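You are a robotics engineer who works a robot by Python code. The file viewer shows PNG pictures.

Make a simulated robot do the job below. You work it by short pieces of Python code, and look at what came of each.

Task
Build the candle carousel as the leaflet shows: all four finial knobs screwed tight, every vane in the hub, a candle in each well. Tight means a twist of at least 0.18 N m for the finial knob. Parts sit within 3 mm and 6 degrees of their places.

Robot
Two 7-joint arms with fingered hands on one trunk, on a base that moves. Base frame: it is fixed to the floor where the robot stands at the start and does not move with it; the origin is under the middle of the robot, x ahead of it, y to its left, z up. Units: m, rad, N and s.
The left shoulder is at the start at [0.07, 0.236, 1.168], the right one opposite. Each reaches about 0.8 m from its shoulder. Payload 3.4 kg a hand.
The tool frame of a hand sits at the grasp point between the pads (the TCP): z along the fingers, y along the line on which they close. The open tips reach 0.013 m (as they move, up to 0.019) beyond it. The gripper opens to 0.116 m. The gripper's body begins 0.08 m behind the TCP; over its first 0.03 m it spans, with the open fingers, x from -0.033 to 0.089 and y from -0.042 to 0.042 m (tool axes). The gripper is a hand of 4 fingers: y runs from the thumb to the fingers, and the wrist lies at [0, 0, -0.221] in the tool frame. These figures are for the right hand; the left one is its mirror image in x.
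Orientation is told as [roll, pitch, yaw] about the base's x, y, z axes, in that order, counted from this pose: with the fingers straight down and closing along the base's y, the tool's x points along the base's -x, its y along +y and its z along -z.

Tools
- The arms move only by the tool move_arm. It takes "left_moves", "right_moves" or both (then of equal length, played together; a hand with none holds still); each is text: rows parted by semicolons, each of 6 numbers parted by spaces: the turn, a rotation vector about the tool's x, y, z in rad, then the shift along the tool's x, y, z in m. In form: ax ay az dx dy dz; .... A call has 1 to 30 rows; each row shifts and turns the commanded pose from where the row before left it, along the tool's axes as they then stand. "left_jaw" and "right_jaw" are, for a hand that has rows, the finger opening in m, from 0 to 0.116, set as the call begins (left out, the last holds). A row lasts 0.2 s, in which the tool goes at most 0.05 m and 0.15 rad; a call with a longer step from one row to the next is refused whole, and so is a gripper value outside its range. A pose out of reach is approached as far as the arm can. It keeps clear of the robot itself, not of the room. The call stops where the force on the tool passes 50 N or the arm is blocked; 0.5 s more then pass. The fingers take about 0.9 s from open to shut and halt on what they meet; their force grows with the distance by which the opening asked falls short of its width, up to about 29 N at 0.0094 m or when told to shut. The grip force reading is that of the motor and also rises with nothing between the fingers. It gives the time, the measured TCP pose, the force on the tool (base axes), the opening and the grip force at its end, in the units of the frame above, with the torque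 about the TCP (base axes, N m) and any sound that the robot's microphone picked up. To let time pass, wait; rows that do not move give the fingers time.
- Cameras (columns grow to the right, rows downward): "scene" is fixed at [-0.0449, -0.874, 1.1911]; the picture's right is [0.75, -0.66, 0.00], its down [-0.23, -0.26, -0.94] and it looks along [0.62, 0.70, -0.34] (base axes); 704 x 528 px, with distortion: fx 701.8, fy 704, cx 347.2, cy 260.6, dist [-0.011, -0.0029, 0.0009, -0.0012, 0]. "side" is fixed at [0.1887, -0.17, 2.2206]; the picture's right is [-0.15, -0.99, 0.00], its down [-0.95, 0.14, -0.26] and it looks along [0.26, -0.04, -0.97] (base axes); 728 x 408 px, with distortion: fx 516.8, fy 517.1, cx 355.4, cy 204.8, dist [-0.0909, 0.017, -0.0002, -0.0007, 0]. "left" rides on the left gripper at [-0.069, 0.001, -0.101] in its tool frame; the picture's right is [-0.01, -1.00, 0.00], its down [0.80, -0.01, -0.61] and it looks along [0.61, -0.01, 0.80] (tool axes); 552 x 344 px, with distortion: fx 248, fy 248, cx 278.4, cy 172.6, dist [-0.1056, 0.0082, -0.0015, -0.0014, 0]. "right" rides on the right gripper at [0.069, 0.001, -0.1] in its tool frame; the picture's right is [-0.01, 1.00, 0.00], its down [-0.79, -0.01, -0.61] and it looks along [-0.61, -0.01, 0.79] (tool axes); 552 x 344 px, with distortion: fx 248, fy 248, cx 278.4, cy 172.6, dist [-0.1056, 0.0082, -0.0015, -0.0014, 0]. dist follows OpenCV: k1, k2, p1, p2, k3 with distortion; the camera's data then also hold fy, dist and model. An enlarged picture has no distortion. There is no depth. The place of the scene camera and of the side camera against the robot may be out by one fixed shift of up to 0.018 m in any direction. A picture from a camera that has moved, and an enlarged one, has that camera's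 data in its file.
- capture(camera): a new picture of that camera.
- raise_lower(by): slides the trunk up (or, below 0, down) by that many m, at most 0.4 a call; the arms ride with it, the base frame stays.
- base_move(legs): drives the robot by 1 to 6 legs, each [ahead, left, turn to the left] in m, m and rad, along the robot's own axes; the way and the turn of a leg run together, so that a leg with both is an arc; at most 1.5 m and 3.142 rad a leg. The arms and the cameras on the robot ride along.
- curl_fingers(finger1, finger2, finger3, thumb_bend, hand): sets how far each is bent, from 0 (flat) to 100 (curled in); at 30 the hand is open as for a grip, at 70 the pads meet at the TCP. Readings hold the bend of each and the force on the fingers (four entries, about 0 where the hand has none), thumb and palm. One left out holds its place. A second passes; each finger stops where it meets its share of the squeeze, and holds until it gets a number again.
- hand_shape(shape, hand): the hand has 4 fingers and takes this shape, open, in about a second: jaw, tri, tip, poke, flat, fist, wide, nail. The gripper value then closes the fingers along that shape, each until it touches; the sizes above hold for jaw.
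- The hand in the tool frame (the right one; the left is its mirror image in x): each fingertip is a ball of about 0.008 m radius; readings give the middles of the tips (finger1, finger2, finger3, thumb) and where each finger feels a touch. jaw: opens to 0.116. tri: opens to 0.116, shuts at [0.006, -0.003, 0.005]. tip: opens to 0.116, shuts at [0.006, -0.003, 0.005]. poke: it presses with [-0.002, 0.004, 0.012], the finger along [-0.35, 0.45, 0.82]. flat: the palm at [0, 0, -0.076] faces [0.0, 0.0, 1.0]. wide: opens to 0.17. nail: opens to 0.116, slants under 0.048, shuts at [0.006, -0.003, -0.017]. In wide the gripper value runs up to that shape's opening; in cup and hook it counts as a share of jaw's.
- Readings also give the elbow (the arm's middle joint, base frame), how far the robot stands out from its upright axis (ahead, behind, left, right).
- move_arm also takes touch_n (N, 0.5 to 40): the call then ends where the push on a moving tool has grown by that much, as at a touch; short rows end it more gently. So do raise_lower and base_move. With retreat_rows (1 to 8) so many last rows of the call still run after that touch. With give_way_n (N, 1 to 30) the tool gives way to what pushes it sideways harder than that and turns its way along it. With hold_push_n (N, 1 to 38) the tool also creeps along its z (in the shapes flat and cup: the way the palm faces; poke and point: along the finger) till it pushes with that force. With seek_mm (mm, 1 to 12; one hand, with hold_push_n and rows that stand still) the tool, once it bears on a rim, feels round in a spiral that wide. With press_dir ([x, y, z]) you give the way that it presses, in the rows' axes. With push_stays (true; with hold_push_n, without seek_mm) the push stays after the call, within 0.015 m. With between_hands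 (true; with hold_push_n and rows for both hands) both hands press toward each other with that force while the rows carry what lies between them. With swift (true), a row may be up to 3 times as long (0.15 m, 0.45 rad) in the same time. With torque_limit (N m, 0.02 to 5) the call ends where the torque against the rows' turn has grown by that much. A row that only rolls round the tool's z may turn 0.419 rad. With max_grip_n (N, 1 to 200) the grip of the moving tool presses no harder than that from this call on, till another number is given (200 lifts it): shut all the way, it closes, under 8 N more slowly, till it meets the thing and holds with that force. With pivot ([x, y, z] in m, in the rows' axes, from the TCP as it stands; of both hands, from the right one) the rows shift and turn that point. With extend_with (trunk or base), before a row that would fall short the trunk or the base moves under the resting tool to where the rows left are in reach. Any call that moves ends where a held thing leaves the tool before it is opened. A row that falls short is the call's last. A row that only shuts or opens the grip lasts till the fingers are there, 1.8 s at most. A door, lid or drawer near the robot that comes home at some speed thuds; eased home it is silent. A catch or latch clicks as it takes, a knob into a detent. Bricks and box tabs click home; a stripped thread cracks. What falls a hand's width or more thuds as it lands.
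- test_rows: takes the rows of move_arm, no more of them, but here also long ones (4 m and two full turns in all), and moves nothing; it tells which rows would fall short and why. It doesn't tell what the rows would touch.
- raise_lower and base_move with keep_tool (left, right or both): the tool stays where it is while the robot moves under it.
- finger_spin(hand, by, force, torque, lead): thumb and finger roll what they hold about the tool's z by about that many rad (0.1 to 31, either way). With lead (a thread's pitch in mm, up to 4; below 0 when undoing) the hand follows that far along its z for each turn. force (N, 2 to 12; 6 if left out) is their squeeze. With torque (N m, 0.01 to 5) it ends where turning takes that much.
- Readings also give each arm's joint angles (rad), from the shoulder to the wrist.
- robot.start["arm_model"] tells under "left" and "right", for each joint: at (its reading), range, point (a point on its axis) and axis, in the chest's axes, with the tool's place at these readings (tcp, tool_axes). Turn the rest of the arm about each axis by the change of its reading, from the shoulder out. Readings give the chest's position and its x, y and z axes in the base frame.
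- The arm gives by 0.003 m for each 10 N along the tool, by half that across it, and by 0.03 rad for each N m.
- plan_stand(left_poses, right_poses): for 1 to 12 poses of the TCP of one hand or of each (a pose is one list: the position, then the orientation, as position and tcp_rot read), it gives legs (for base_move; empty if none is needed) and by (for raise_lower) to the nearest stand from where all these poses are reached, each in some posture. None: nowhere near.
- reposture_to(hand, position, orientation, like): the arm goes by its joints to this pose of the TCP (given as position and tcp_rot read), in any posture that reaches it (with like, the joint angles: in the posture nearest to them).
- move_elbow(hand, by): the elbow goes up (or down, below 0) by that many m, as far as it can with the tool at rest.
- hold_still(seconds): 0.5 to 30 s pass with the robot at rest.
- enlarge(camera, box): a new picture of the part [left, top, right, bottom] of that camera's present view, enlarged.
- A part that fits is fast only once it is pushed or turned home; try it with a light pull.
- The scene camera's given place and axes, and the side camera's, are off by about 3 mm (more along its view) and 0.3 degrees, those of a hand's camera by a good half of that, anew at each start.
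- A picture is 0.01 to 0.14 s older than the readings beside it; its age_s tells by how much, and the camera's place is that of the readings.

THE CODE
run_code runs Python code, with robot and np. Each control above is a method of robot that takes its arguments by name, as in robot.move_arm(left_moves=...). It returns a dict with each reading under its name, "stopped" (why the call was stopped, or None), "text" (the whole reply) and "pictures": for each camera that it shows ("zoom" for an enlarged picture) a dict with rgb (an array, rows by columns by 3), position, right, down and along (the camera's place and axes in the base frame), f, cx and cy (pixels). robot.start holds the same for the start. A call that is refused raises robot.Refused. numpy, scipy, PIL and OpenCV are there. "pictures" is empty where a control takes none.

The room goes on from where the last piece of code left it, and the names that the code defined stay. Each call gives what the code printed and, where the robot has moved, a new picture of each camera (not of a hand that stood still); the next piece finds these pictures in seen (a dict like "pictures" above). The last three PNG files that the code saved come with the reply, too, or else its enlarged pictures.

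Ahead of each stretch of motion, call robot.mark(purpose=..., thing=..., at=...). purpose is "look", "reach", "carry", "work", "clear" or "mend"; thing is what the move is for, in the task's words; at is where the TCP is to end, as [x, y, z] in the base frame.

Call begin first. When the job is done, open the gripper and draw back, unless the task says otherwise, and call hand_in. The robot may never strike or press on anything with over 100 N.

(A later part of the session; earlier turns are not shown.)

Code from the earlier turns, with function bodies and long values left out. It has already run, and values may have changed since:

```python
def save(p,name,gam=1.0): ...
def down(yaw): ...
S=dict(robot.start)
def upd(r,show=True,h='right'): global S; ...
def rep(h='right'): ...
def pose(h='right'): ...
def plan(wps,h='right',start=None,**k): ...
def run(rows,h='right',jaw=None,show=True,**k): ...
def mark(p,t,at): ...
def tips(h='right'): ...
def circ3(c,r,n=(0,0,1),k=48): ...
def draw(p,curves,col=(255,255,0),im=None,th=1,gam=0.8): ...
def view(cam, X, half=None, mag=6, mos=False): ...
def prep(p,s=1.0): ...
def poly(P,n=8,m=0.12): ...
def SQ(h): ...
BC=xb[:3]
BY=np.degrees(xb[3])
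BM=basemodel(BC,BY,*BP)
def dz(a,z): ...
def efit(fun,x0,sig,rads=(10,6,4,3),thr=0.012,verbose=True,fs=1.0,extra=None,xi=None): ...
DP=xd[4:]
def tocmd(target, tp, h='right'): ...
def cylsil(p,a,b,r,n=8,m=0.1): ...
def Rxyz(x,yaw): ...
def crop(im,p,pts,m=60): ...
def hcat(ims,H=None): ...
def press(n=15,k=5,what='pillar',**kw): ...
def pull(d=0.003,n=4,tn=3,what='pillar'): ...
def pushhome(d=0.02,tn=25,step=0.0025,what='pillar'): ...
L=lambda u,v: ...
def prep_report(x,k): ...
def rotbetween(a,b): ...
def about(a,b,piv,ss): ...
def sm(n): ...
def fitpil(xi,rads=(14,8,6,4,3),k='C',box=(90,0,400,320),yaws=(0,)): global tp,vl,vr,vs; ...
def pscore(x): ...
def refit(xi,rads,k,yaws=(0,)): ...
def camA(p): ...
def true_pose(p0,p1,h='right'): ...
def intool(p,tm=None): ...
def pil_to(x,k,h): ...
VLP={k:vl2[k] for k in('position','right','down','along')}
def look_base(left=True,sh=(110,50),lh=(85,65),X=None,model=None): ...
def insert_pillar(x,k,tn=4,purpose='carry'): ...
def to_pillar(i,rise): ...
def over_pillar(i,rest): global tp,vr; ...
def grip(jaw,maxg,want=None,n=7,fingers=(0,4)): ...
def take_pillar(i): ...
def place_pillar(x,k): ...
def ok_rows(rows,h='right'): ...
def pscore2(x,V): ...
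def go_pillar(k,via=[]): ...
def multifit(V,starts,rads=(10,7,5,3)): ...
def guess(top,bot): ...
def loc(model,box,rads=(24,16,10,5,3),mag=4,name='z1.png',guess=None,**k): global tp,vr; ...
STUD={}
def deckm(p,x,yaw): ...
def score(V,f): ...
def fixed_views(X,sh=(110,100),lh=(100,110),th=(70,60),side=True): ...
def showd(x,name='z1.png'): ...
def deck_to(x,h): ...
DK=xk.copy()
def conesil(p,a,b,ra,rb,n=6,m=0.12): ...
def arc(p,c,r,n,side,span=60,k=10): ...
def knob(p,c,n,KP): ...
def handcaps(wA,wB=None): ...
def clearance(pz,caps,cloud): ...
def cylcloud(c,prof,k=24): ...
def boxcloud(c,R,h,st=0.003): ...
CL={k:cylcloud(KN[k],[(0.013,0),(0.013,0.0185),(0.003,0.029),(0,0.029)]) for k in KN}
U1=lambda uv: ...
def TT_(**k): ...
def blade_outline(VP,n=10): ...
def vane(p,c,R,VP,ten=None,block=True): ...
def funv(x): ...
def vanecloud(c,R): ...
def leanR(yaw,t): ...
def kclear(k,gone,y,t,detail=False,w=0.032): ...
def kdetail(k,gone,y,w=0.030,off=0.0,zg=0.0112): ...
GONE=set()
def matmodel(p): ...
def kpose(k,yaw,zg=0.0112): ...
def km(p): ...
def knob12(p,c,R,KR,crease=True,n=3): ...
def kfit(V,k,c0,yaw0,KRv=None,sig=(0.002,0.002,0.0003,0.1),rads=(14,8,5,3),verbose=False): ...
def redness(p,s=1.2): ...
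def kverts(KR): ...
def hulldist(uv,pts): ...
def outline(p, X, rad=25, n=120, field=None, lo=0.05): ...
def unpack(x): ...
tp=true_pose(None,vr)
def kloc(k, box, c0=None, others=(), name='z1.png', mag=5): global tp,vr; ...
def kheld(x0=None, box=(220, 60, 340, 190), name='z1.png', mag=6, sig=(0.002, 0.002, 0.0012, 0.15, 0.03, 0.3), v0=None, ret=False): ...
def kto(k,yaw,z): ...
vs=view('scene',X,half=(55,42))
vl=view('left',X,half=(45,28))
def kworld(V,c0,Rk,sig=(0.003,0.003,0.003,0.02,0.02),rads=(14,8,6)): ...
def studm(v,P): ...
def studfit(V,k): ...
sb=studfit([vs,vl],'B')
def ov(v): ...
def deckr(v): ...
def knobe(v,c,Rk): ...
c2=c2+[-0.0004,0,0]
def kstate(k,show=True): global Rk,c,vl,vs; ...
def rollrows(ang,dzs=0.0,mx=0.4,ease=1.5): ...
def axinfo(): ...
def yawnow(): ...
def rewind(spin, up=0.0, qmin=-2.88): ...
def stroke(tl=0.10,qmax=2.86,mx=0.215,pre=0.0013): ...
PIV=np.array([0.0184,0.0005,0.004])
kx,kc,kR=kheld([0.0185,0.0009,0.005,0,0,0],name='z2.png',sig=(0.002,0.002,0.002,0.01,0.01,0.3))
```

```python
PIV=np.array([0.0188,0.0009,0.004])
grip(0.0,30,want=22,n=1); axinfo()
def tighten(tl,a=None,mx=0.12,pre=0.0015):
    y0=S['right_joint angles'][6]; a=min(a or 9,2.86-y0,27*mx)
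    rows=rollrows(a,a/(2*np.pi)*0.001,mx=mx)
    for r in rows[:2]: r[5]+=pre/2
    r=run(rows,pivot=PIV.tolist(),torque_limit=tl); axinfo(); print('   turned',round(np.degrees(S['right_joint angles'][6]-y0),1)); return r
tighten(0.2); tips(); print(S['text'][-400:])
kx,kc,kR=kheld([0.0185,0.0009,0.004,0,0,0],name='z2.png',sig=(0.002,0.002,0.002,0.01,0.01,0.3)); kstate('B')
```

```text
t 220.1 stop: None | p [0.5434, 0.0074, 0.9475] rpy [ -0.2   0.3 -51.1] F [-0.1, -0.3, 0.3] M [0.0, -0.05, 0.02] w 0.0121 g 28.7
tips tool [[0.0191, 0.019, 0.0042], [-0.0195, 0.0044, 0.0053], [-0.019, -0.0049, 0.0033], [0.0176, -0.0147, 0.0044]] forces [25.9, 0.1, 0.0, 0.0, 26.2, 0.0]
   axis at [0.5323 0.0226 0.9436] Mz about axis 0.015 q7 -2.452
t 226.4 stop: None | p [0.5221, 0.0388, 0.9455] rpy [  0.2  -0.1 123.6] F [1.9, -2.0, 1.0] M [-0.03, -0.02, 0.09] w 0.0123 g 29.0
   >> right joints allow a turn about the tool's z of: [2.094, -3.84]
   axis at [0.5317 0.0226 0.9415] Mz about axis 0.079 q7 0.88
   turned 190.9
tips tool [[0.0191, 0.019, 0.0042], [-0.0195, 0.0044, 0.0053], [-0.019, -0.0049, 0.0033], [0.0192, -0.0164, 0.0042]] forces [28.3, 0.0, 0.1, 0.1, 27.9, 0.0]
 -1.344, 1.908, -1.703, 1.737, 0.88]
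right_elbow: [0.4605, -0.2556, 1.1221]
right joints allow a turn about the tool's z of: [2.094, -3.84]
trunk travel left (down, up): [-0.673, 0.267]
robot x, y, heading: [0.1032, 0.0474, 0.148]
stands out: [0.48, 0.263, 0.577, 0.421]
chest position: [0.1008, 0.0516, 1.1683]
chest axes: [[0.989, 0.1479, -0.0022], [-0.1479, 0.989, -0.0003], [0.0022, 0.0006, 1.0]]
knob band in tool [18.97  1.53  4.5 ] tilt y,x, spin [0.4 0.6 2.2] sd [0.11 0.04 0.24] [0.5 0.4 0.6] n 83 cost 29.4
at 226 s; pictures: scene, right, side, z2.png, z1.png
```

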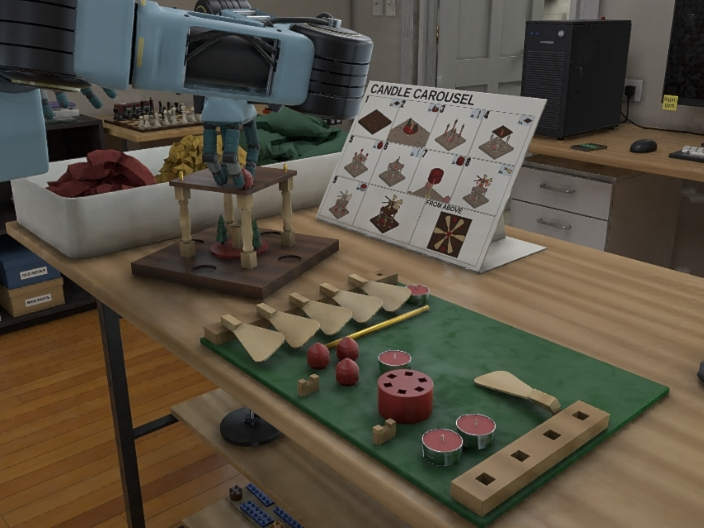

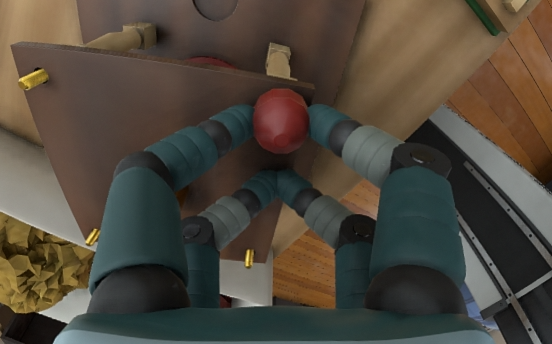

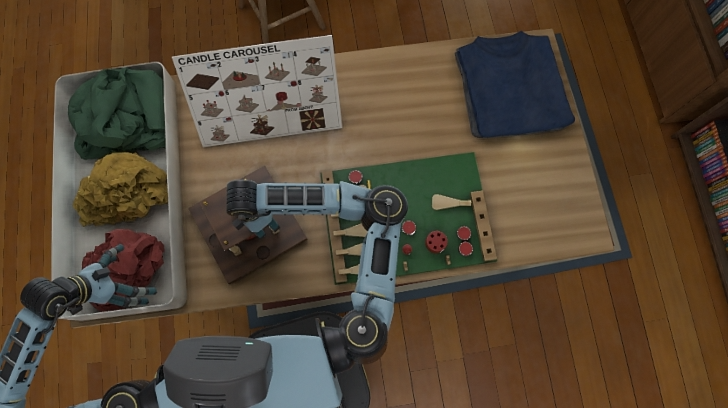

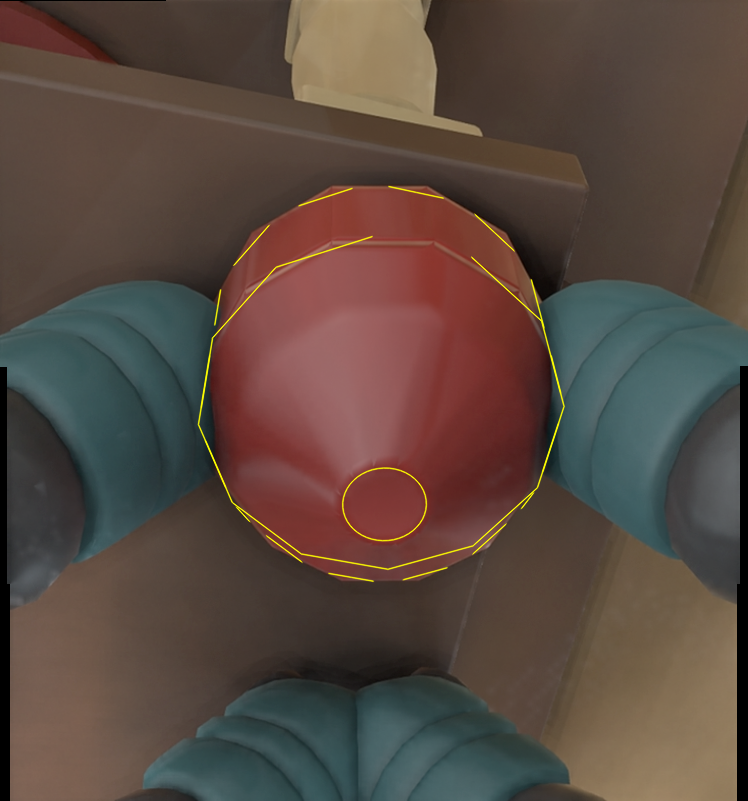

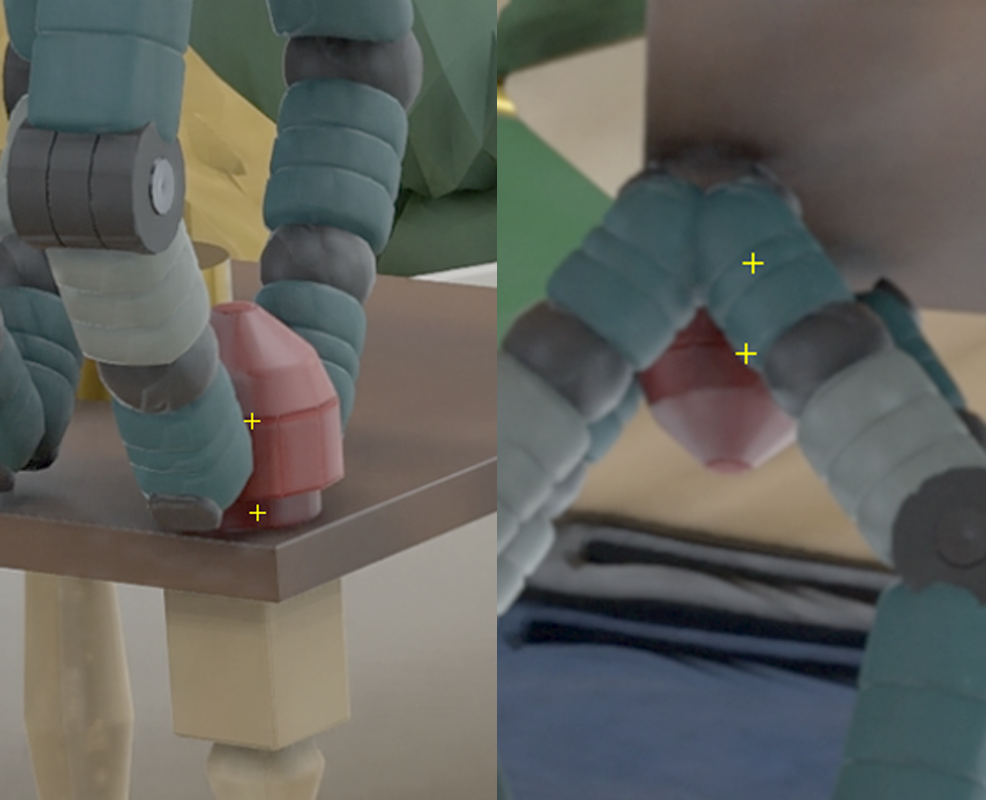

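```python
def tighten(tl,a=None,mx=0.12,pre=0.0,shift=(0,0,0)):
    y0=S['right_joint angles'][6]; a=min(a or 9,2.86-y0,27*mx)
    rows=rollrows(a,a/(2*np.pi)*0.001,mx=mx)
    for r in rows[:2]: r[5]+=pre/2; r[3:]+=pose()[1].T@np.array(shift)/2
    r=run(rows,pivot=PIV.tolist(),torque_limit=tl); axinfo(); print('   turned',round(np.degrees(S['right_joint angles'][6]-y0),1)); return r
PIV=np.array([0.0189,0.0013,0.004])
tighten(0.15,a=1.4,mx=0.06,shift=(0.0008,-0.0008,0)); tips()
kx,kc,kR=kheld([0.0185,0.0009,0.004,0,0,0],name='z2.png',sig=(0.002,0.002,0.002,0.01,0.01,0.3)); kstate('B')
```

```text
t 230.2 stop: stopped in row 13 (right hand): the torque grew by the amount asked; the commanded pose is now the measured one | p [0.5347, 0.039, 0.9459] rpy [ 0.2  0.1 86.5] F [-0.1, -3.0, 0.7] M [0.02, 0.04, 0.22] w 0.0124 g 29.3
   >> right joints allow a turn about the tool's z of: [1.571, -4.363] / stopped in row 13 (right hand): the torque grew by the amount asked; the commanded pose is now the measured one
   axis at [0.5322 0.0202 0.9419] Mz about axis 0.214 q7 1.489
   turned 34.9
tips tool [[0.0189, 0.0178, 0.0041], [-0.0195, 0.0044, 0.0053], [-0.019, -0.0049, 0.0033], [0.0175, -0.0155, 0.0034]] forces [30.0, 0.0, 0.1, 0.0, 30.2, 0.0]
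knob band in tool [18.71  1.44  3.31] tilt y,x, spin [  0.1  -0.2 -10.2] sd [0.1  0.03 0.2 ] [0.5 0.3 0.6] n 83 cost 19.2
at 230 s; pictures: scene, right, side, z2.png, z1.png
```

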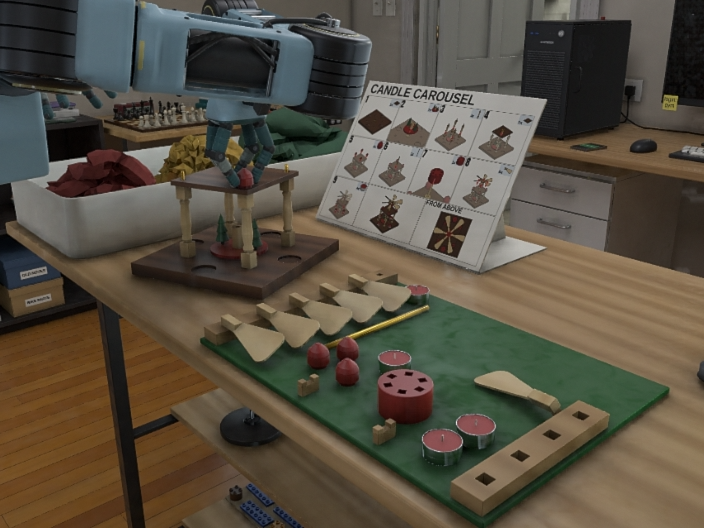

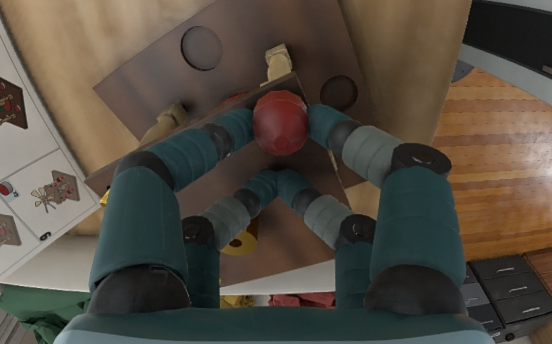

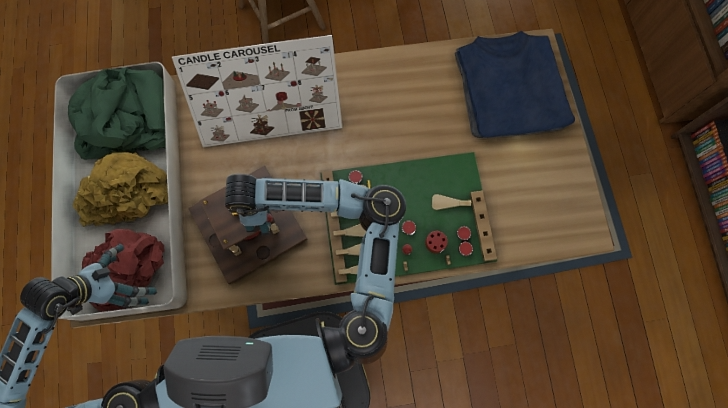

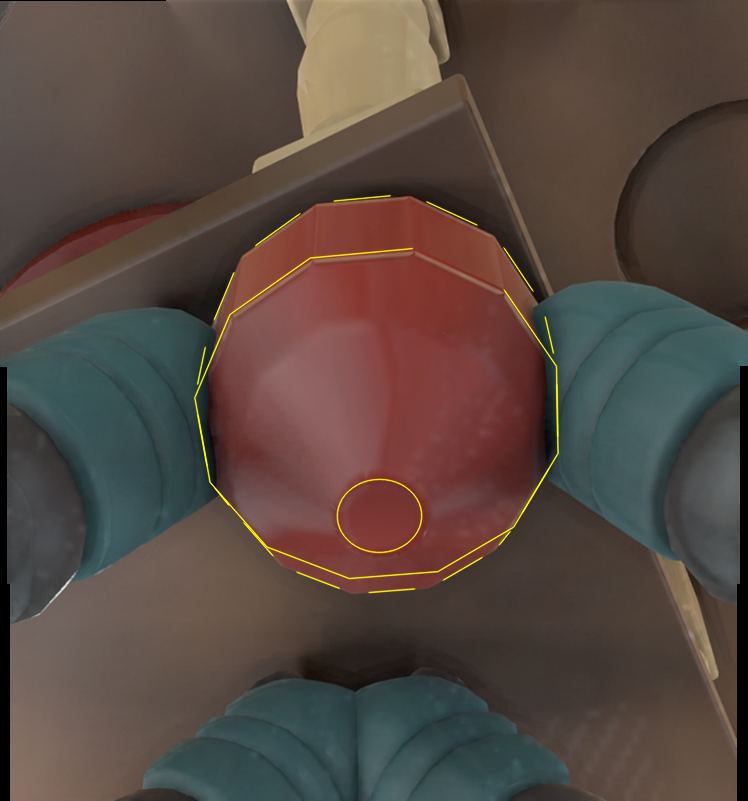

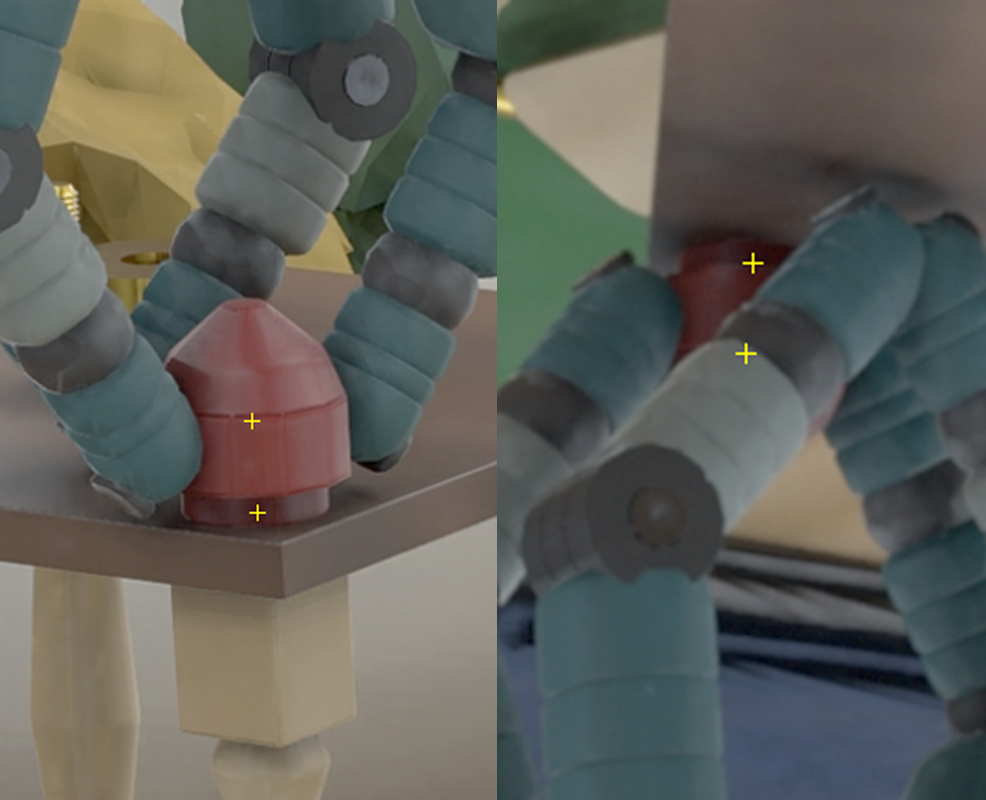

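```python
def tq():
    p,R=pose(); F=np.array(S['right_wrist_force']); M=np.array(S['right_moment']); return float((M-np.cross(R@PIV,F))[2])
T=[tq()]
for i in range(2): upd(robot.hold_still(seconds=0.5),False); T.append(tq())
print(np.round(T,3),S['text'][-300:])
if np.mean(T)<0.24:
    tighten(0.045,a=0.3,mx=0.03); T=[tq()]
    upd(robot.hold_still(seconds=0.5),False); T.append(tq()); print(np.round(T,3)); tips()
kx,kc,kR=kheld([0.0185,0.0009,0.004,0,0,0],name='z2.png',sig=(0.002,0.002,0.002,0.01,0.01,0.3)); kstate('B')
```

```text
[0.214 0.297 0.279] ]
right_elbow: [0.4605, -0.2547, 1.1243]
trunk travel left (down, up): [-0.672, 0.268]
robot x, y, heading: [0.1032, 0.0474, 0.148]
stands out: [0.483, 0.263, 0.577, 0.418]
chest position: [0.1006, 0.0506, 1.1649]
chest axes: [[0.989, 0.148, -0.0022], [-0.148, 0.989, -0.0005], [0.0021, 0.0009, 1.0]]
knob band in tool [19.23  1.3   3.47] tilt y,x, spin [  0.3  -0.1 -11.6] sd [0.1  0.03 0.21] [0.6 0.3 0.5] n 75 cost 10.9
at 232 s; pictures: scene, side, z2.png, z1.png
```

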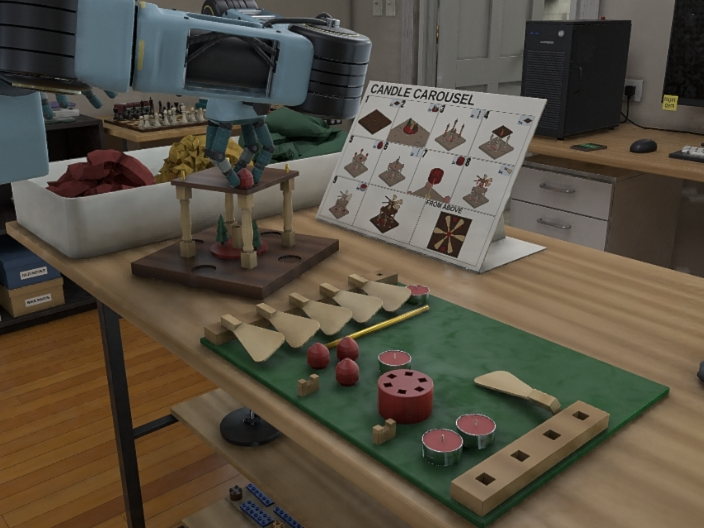

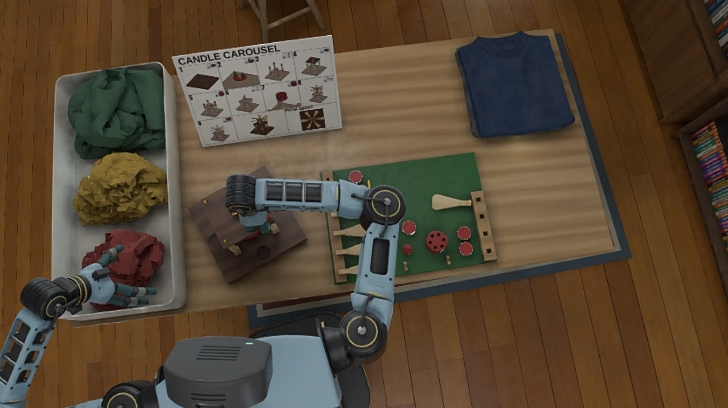

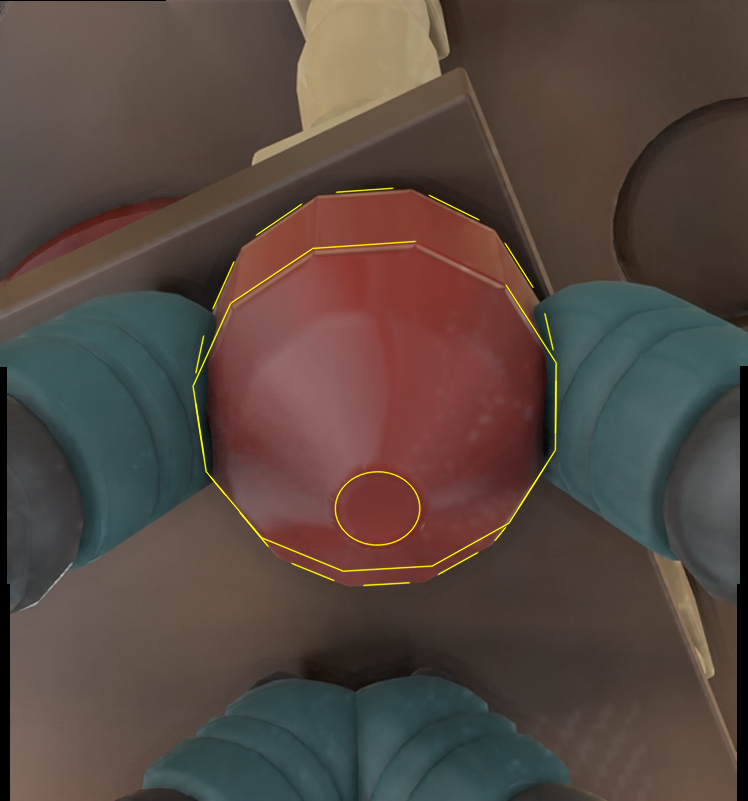

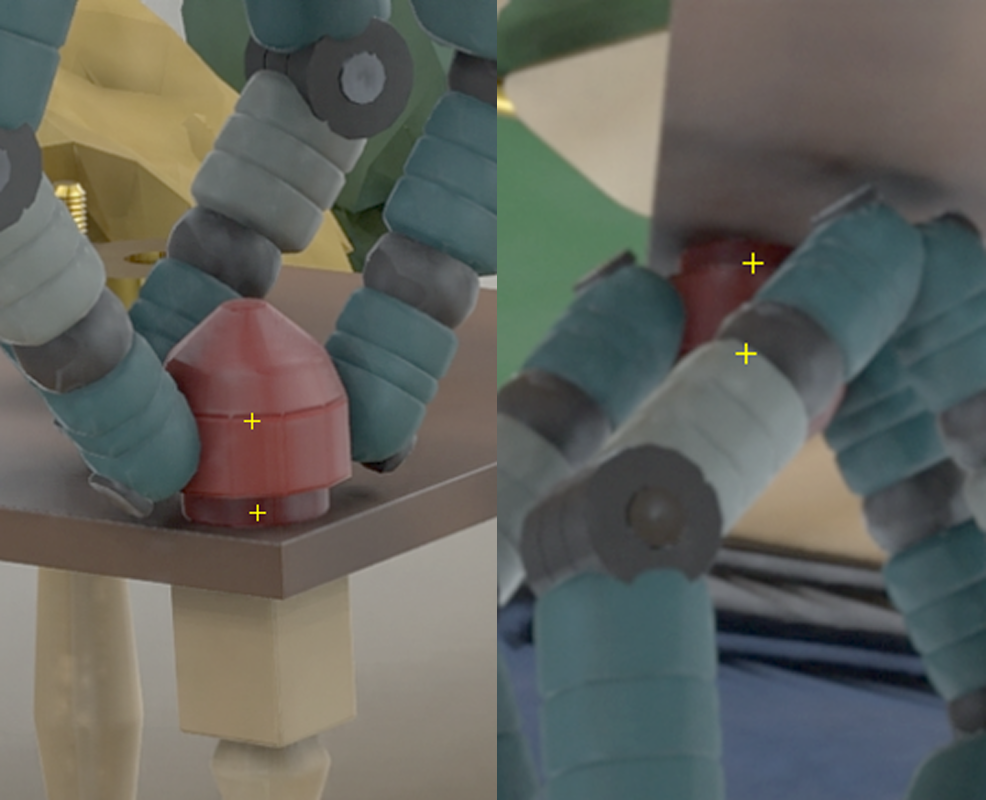

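```python
def kscan(k,ys,zg=0.011):
    cl={n:v for n,v in CL.items() if n!=k and n not in GONE}
    for y in ys:
        g=kpose(k,y,zg); out=[]
        for w in (0.032,0.0):
            caps=handcaps(0.032 if w else 0.025,w)
            c={n:clearance(g,caps,v) for n,v in cl.items()}; n=min(c,key=c.get); out.append((n,round(float(1000*c[n]),1)))
        if min(o[1] for o in out)>-1.5: print(k,round(y,1),out)
kscan('k1',np.arange(14.4-60,310,30))
kscan('k3',np.arange(4.3-30,310,30))
kscan('k2',np.arange(-30,310,10))
```

```text
k1 284.4 [('cA', -0.5), ('hub', 6.9)]
at 232 s; pictures: none, as the robot has not moved
```

```python
def leave_to(hov,via,thing,was,jaw=0.04,up=0.04,v=0.04,w=0.145):
    st=pose()
    def wps(): return [(pose()[0]+[0,0,up],pose()[1],0.018)]+via+[(hov[0]+[0,0,0.02],hov[1],0.02),hov]
    rows=plan(wps(),v=v,w=w); print(len(rows),'rows')
    if not ok_rows(rows): return False
    mark('clear',was,st[0]+[0,0,up]); run([np.zeros(6)],jaw=jaw,show=False); rep()
    if max(S['right_finger forces'])>0.6: print('still touching',S['right_finger forces']); return False
    mark('reach',thing,hov[0]); run(plan(wps(),v=v,w=w)); return True
GONE.add('sB')
hov=dz(kpose('k1',281),0.032)
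leave_to(hov,[(np.array([0.52,-0.14,0.975]),down(175),0.07),(np.array([0.465,-0.31,0.90]),down(255),0.05)],'finial knob','finial knob')
print('knob band centre in tool',kloc('k1',(130,0,400,190),others=()))
V=fixed_views(BC+[0,0,0.09],side=False)
for v in V: prep(v,v.get('blur',1.0))
def deckfit(V,rads=(10,6,4,3)):
    x=efit(lambda x:[(v,deckm(v,x,BY)) for v in V],DK,[0.002]*3+[0.01]*3,rads=rads,verbose=False); print('deck',np.round(1000*(x[:3]-DK[:3]),2),np.round(np.degrees(x[3:]),2),score(V,lambda v:deckm(v,x,BY))); return x
dk=deckfit(V); save(hcat([draw(v,deckm(v,dk,BY)+BM) for v in V],800),'z2.png')
```

```text
27 rows
t 233.2 stop: None | p [0.5353, 0.0394, 0.9471] rpy [ 0.3 -0.2 86.3] F [-0.7, -0.6, 0.0] M [0.0, -0.01, 0.0] w 0.0412 g 0.0
   >> right joints allow a turn about the tool's z of: [1.571, -4.363]
t 239.6 stop: None | p [0.4265, -0.3541, 0.8344] rpy [  0.2   0.1 -79.1] F [0.4, 0.1, 0.7] M [-0.02, 0.0, 0.0] w 0.0407 g 0.0
   >> right joints allow a turn about the tool's z of: [5.934, 0.0]
n 112 cost 4.9 true-read [-0.8389 -1.5875 -2.0112]
knob band centre in tool [0.0206 0.0017 0.0337]
fit n 186 med|r| 0.27 inl 0.94 x [ 0.0005 -0.0009 -0.0003  0.0001  0.0003 -0.0002] sd [0.0003 0.0002 0.0004 0.0007 0.0007 0.0006]
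deck [ 0.46 -0.37 -0.  ] [-0.02  0.01 -0.32] [0.84, 0.81]
at 240 s; pictures: scene, right, side, z1.png, z2.png
```

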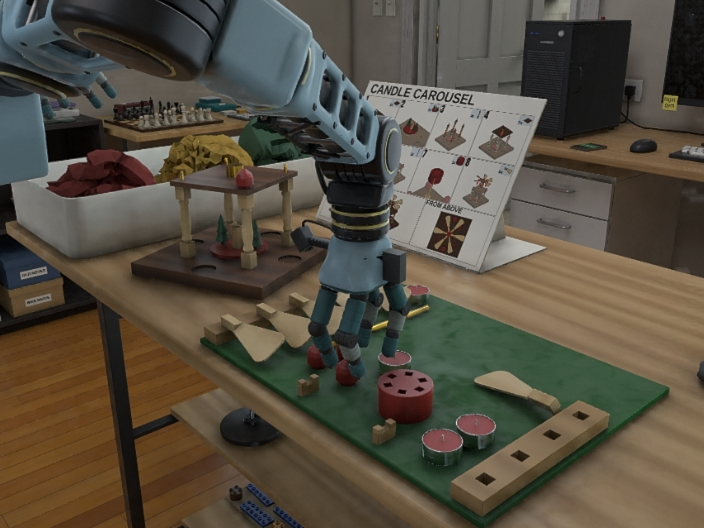

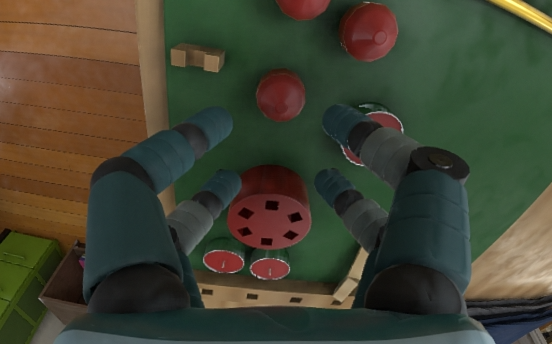

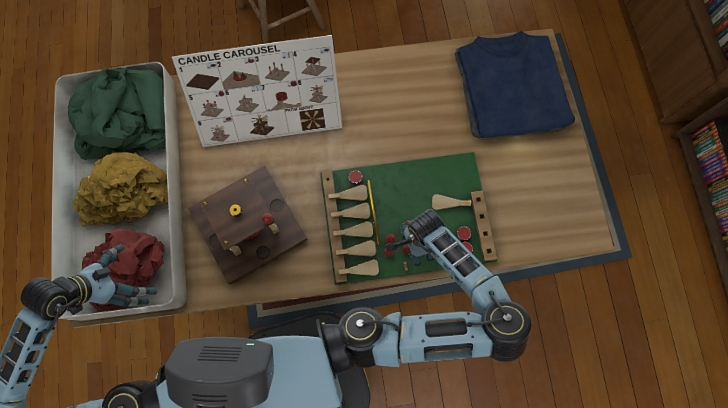

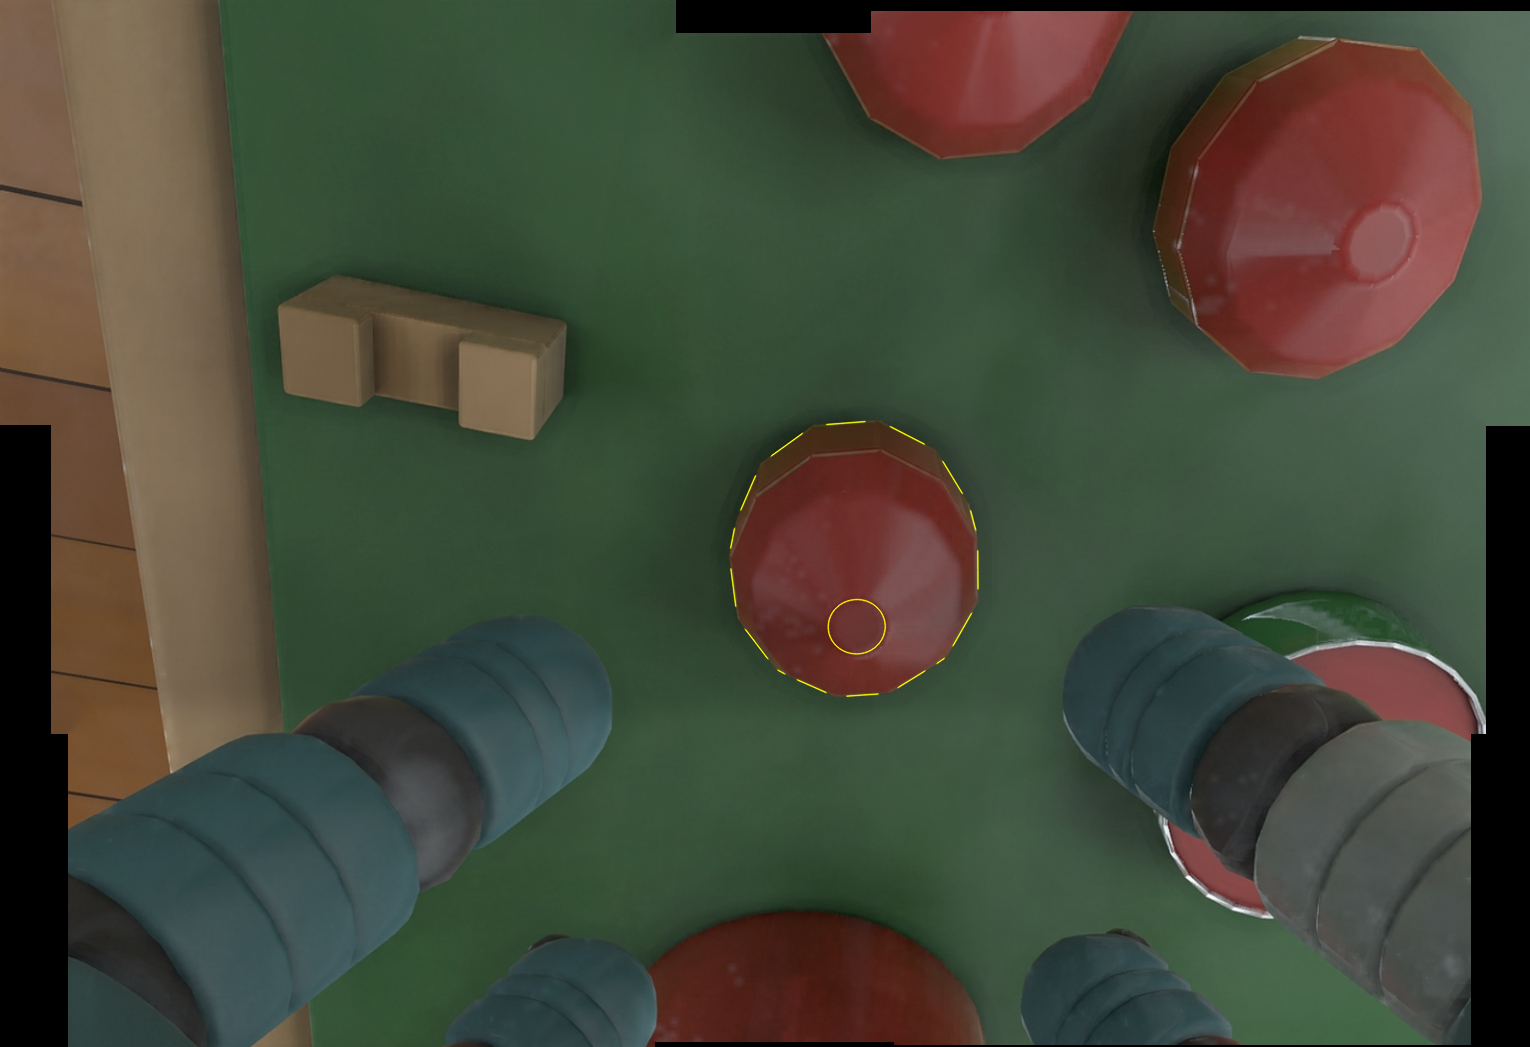

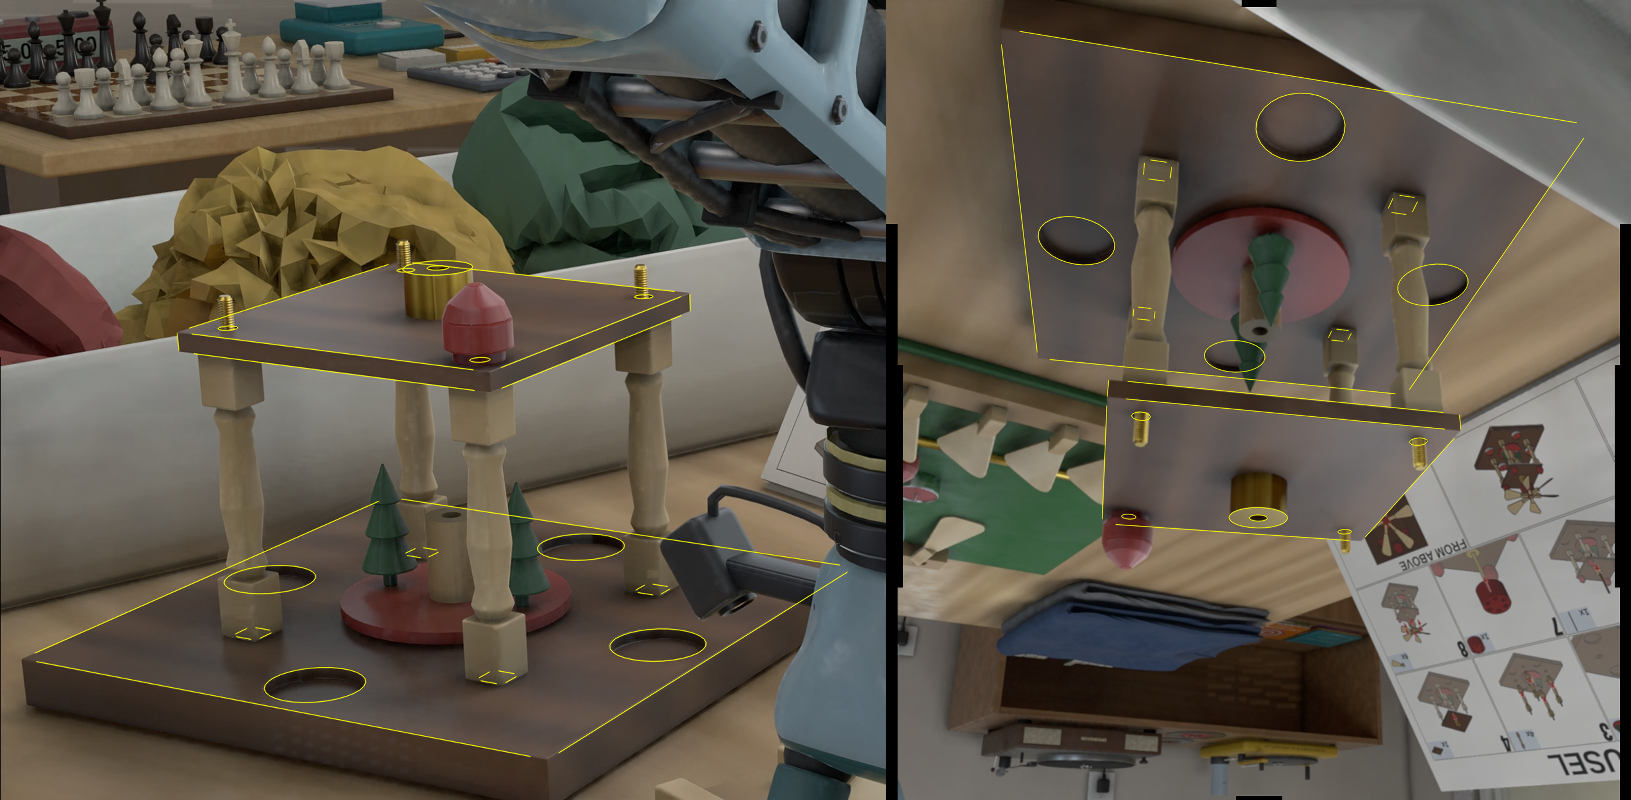

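```python
def kdescend(k,yaw,zg=0.0112,others=(),box=(130,0,420,190),jaw=0.032):
    kloc(k,box,others=others,name='z3.png')
    g=tocmd(kpose(k,yaw,zg),tp); st=pose()
    mid=(np.r_[g[0][:2],st[0][2]-0.010],g[1])
    rows=plan([(mid[0],mid[1],0.004),g],v=0.006,w=0.05,ease=1.5)
    mark('reach','finial knob',g[0]); run(rows,jaw=jaw,touch_n=4); tips()
    return kheld([0.019,0,0.0045,0,0,0],name='z1.png',sig=(0.002,0.002,0.002,0.01,0.01,0.3))
kx,kc,kR=kdescend('k1',280.5,others=('k3',))
```

```text
n 209 cost 25.2 true-read [-0.9155 -1.1391 -1.1914]
t 241.5 stop: None | p [0.4287, -0.3526, 0.8043] rpy [ -0.5  -0.1 -79.4] F [0.5, -0.2, -0.4] M [0.0, 0.04, -0.02] w 0.0324 g 0.1
   >> right joints allow a turn about the tool's z of: [5.76, -0.175]
tips tool [[0.0189, 0.0245, 0.0049], [-0.0188, 0.0235, 0.0039], [-0.019, -0.0243, 0.0045], [0.0186, -0.0236, 0.0033]] forces [0.0, 0.0, 0.1, 0.0, 0.0, 0.1]
knob band in tool [19.14 -0.56  4.69] tilt y,x, spin [ -0.1  -0.4 -11. ] sd [0.08 0.03 0.17] [0.5 0.4 0.6] n 79 cost 5.8
at 242 s; pictures: scene, right, side, z3.png, z1.png
```

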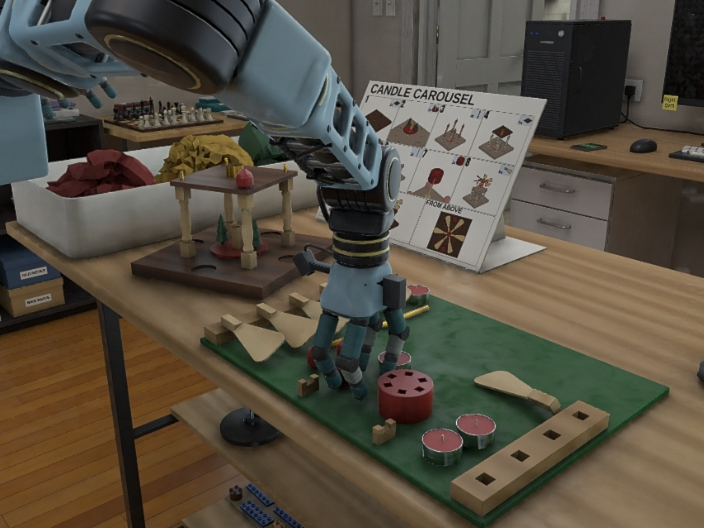

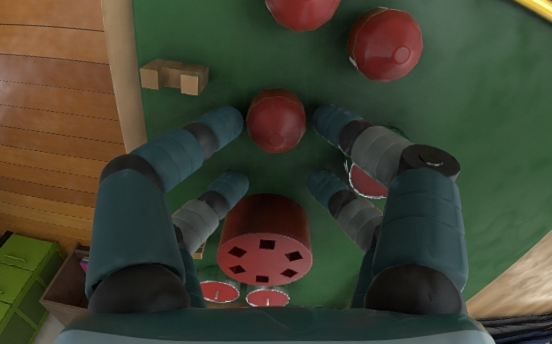

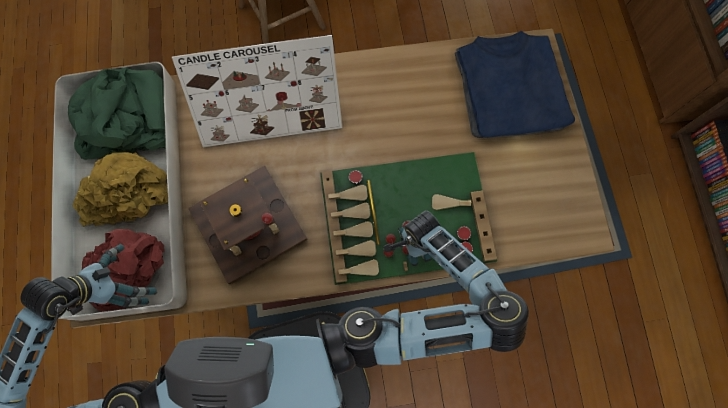

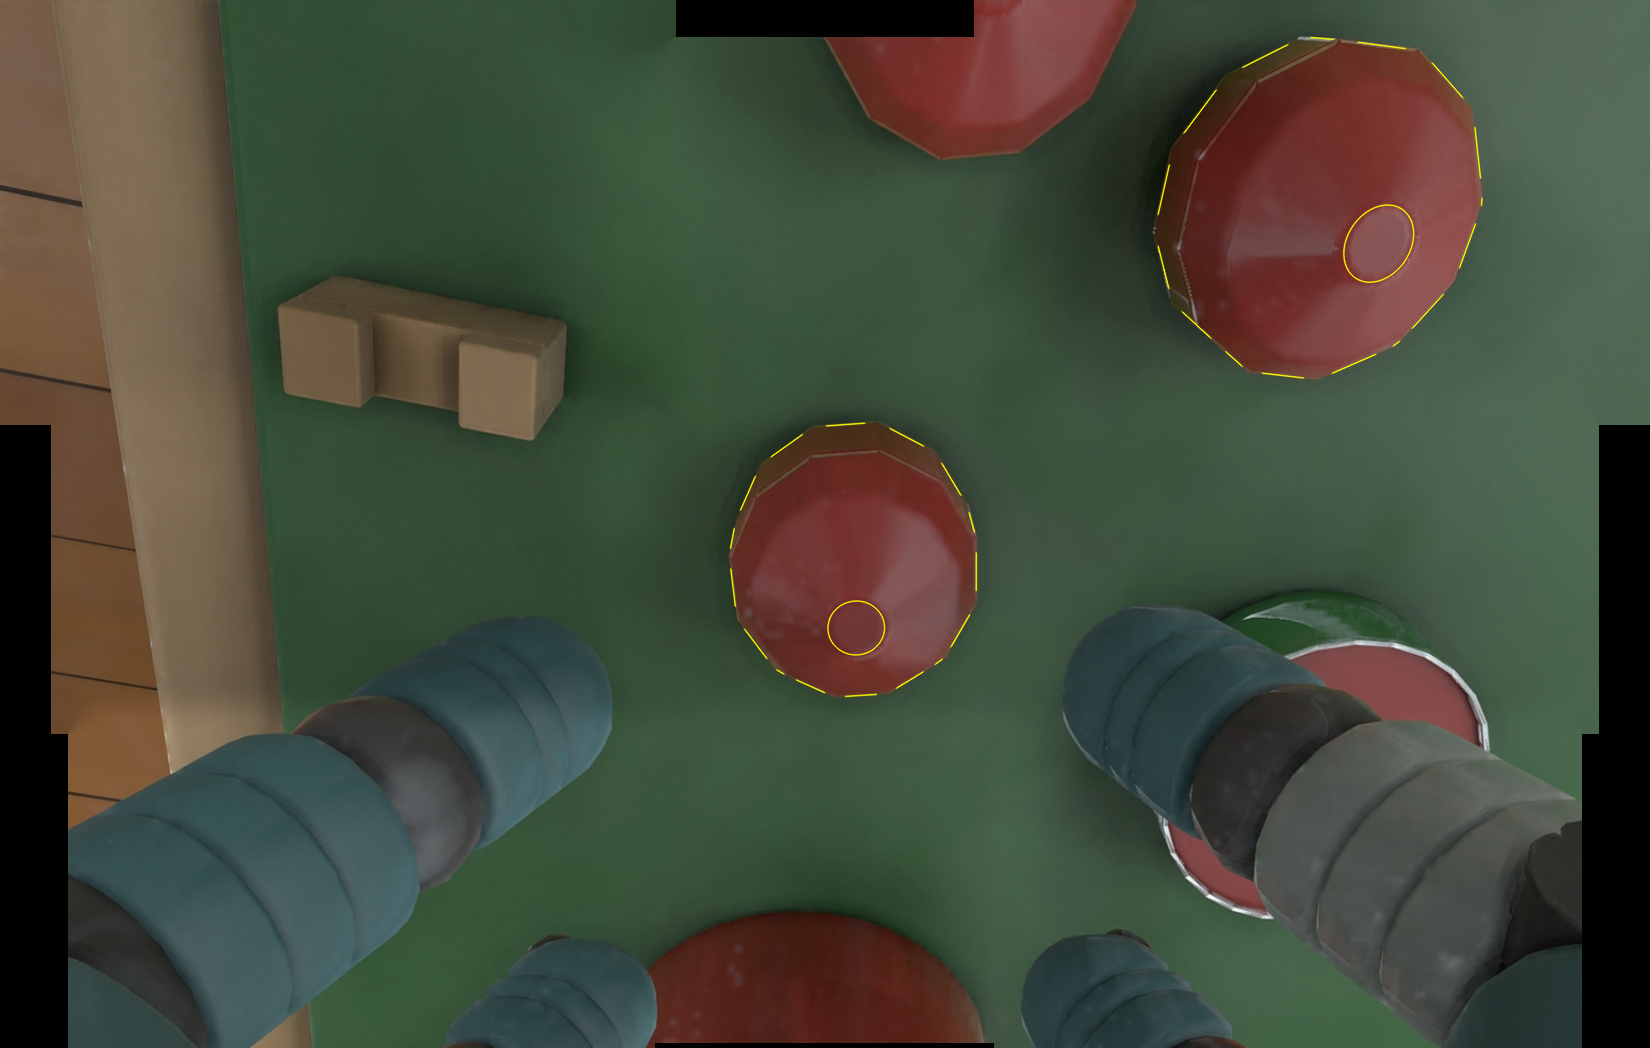

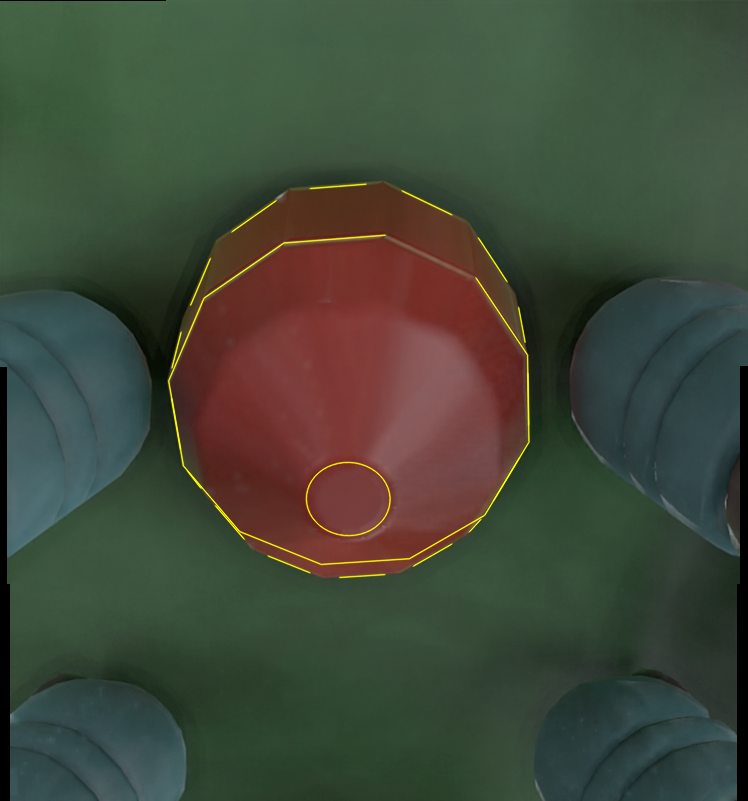

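```python
def kcarry(k,stud,yaw,via):
    global kx,kc,kR
    grip(0.0,14,n=1); kx,kc,kR=kheld([0.0188,0.0005,0.0038,0,0,0],name='z3.png',sig=(0.002,0.002,0.0012,0.1,0.03,0.3))
    if min(S['right_finger forces'][i] for i in(0,4))<8 or abs(kx[0]-0.019)>0.002: print('bad grip'); return False
    GONE.add(k); st=pose(); hov=kto(stud,yaw,STUD[stud][2]+0.013)
    wps=[(st[0]+[0,0,0.05],st[1],0.025)]+via+[(hov[0]+[0,0,0.022],hov[1],0.018),hov]
    rows=plan(wps,v=0.04,w=0.145); print(len(rows),hov[0])
    if not ok_rows(rows): return False
    mark('carry','finial knob',hov[0]); run(rows); print(S['right_joint angles']); return True
def deckr(v,x=None):
    x=DK if x is None else x
    R=Rxyz(x[3:],BY); c=x[:3]; h=DP[2]
    cur=poly(c+SQ(h)@R.T,30,0.03)+[circ3(c+[0,0,DP[5]],DP[3],k=40),circ3(c+[0,0,DP[5]],DP[4],k=16)]+cylsil(v,c+[0,0,0.001],c+[0,0,DP[5]],DP[3])
    for k in STUD:
        if 's'+k not in GONE: cur+=studm(v,STUD[k])
    return cur
def front(v,cur): return [c for c in cur if ((c-v['position'])@v['along']).min()>0.03]
def kmeasure(stud):
    global kx,kc,kR,vs,vl,sb,c2
    kx,kc,kR=kheld(kx,name=None); X=STUD[stud]+[0,0,0.01]
    vs=view('scene',X,half=(45,42)); prep(vs); vl=view('left',X,half=(45,32)); vl['blur']=1.5; vl.update(VLP); prep(vl,1.5)
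    sb=studfit([vs,vl],stud)
    loc(lambda v:front(v,deckr(v)+BM),(0,0,552,190),rads=(20,12,8,5,3),name='z2.png',mag=3)
    c2=tp[0]+tp[1]@kc; print('foot - stud',1000*(c2-sb),'axis',np.degrees((tp[1]@kR)[:2,2]))
    pts=[c2+[0,0,0.035],c2-[0,0,0.03]]
    save(hcat([crop(draw(v,knobe(v,c2,tp[1]@kR)+studm(v,sb),gam=0.6),v,pts,80) for v in(vs,vl)],900),'z1.png')
DK=dk.copy(); VLP={k:V[1][k] for k in('position','right','down','along')}
if kcarry('k1','C',305,[(np.array([0.47,-0.30,0.925]),down(280),0.06),(np.array([0.54,-0.10,1.0]),down(292),0.06)]): kmeasure('C')
```

```text
t 243.8 stop: None | p [0.4283, -0.3526, 0.8039] rpy [ -0.3  -0.1 -79.5] F [-0.3, 0.6, 0.8] M [0.02, -0.01, 0.0] w 0.0174 g 13.7
tips tool [[0.0187, 0.0176, 0.0037], [-0.0194, 0.008, 0.0027], [-0.0188, -0.0029, 0.0021], [0.0173, -0.0188, 0.0033]] forces [12.4, 0.0, 0.0, 0.0, 12.4, 0.1]
knob band in tool [18.53 -1.04  4.81] tilt y,x, spin [ 5.8  0.9 14.1] sd [0.08 0.04 0.21] [1.1 0.5 0.6] n 93 cost 13.9
19 [0.6097 0.1638 0.971 ]
t 249.0 stop: None | p [0.6121, 0.164, 0.9736] rpy [ -0.1   0.2 -55.2] F [-0.3, -0.7, -0.1] M [0.0, 0.02, 0.03] w 0.0171 g 13.8
   >> right joints allow a turn about the tool's z of: [5.585, -0.349]
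[1.543, 0.016, -1.421, 1.065, -1.669, 1.682, -2.56]
knob band in tool [18.23 -1.06  5.25] tilt y,x, spin [ 6.9  0.3 12.2] sd [0.08 0.03 0.21] [1.1 0.4 0.5] n 100 cost 17.1
stud [0.5973 0.1786] model [0.5974 0.1792]
fit n 202 med|r| 0.64 inl 0.78 x [-0.001  -0.0013 -0.0007  0.0014 -0.0048  0.0006] sd [0.0002 0.0002 0.0001 0.0008 0.0007 0.0008]
true-read [-1.0301 -0.3965 -1.7591]
foot - stud [ 1.7491  0.4839 13.4175] axis [ 3.8455 -5.7467]
at 249 s; pictures: scene, right, side, z3.png, z1.png
```

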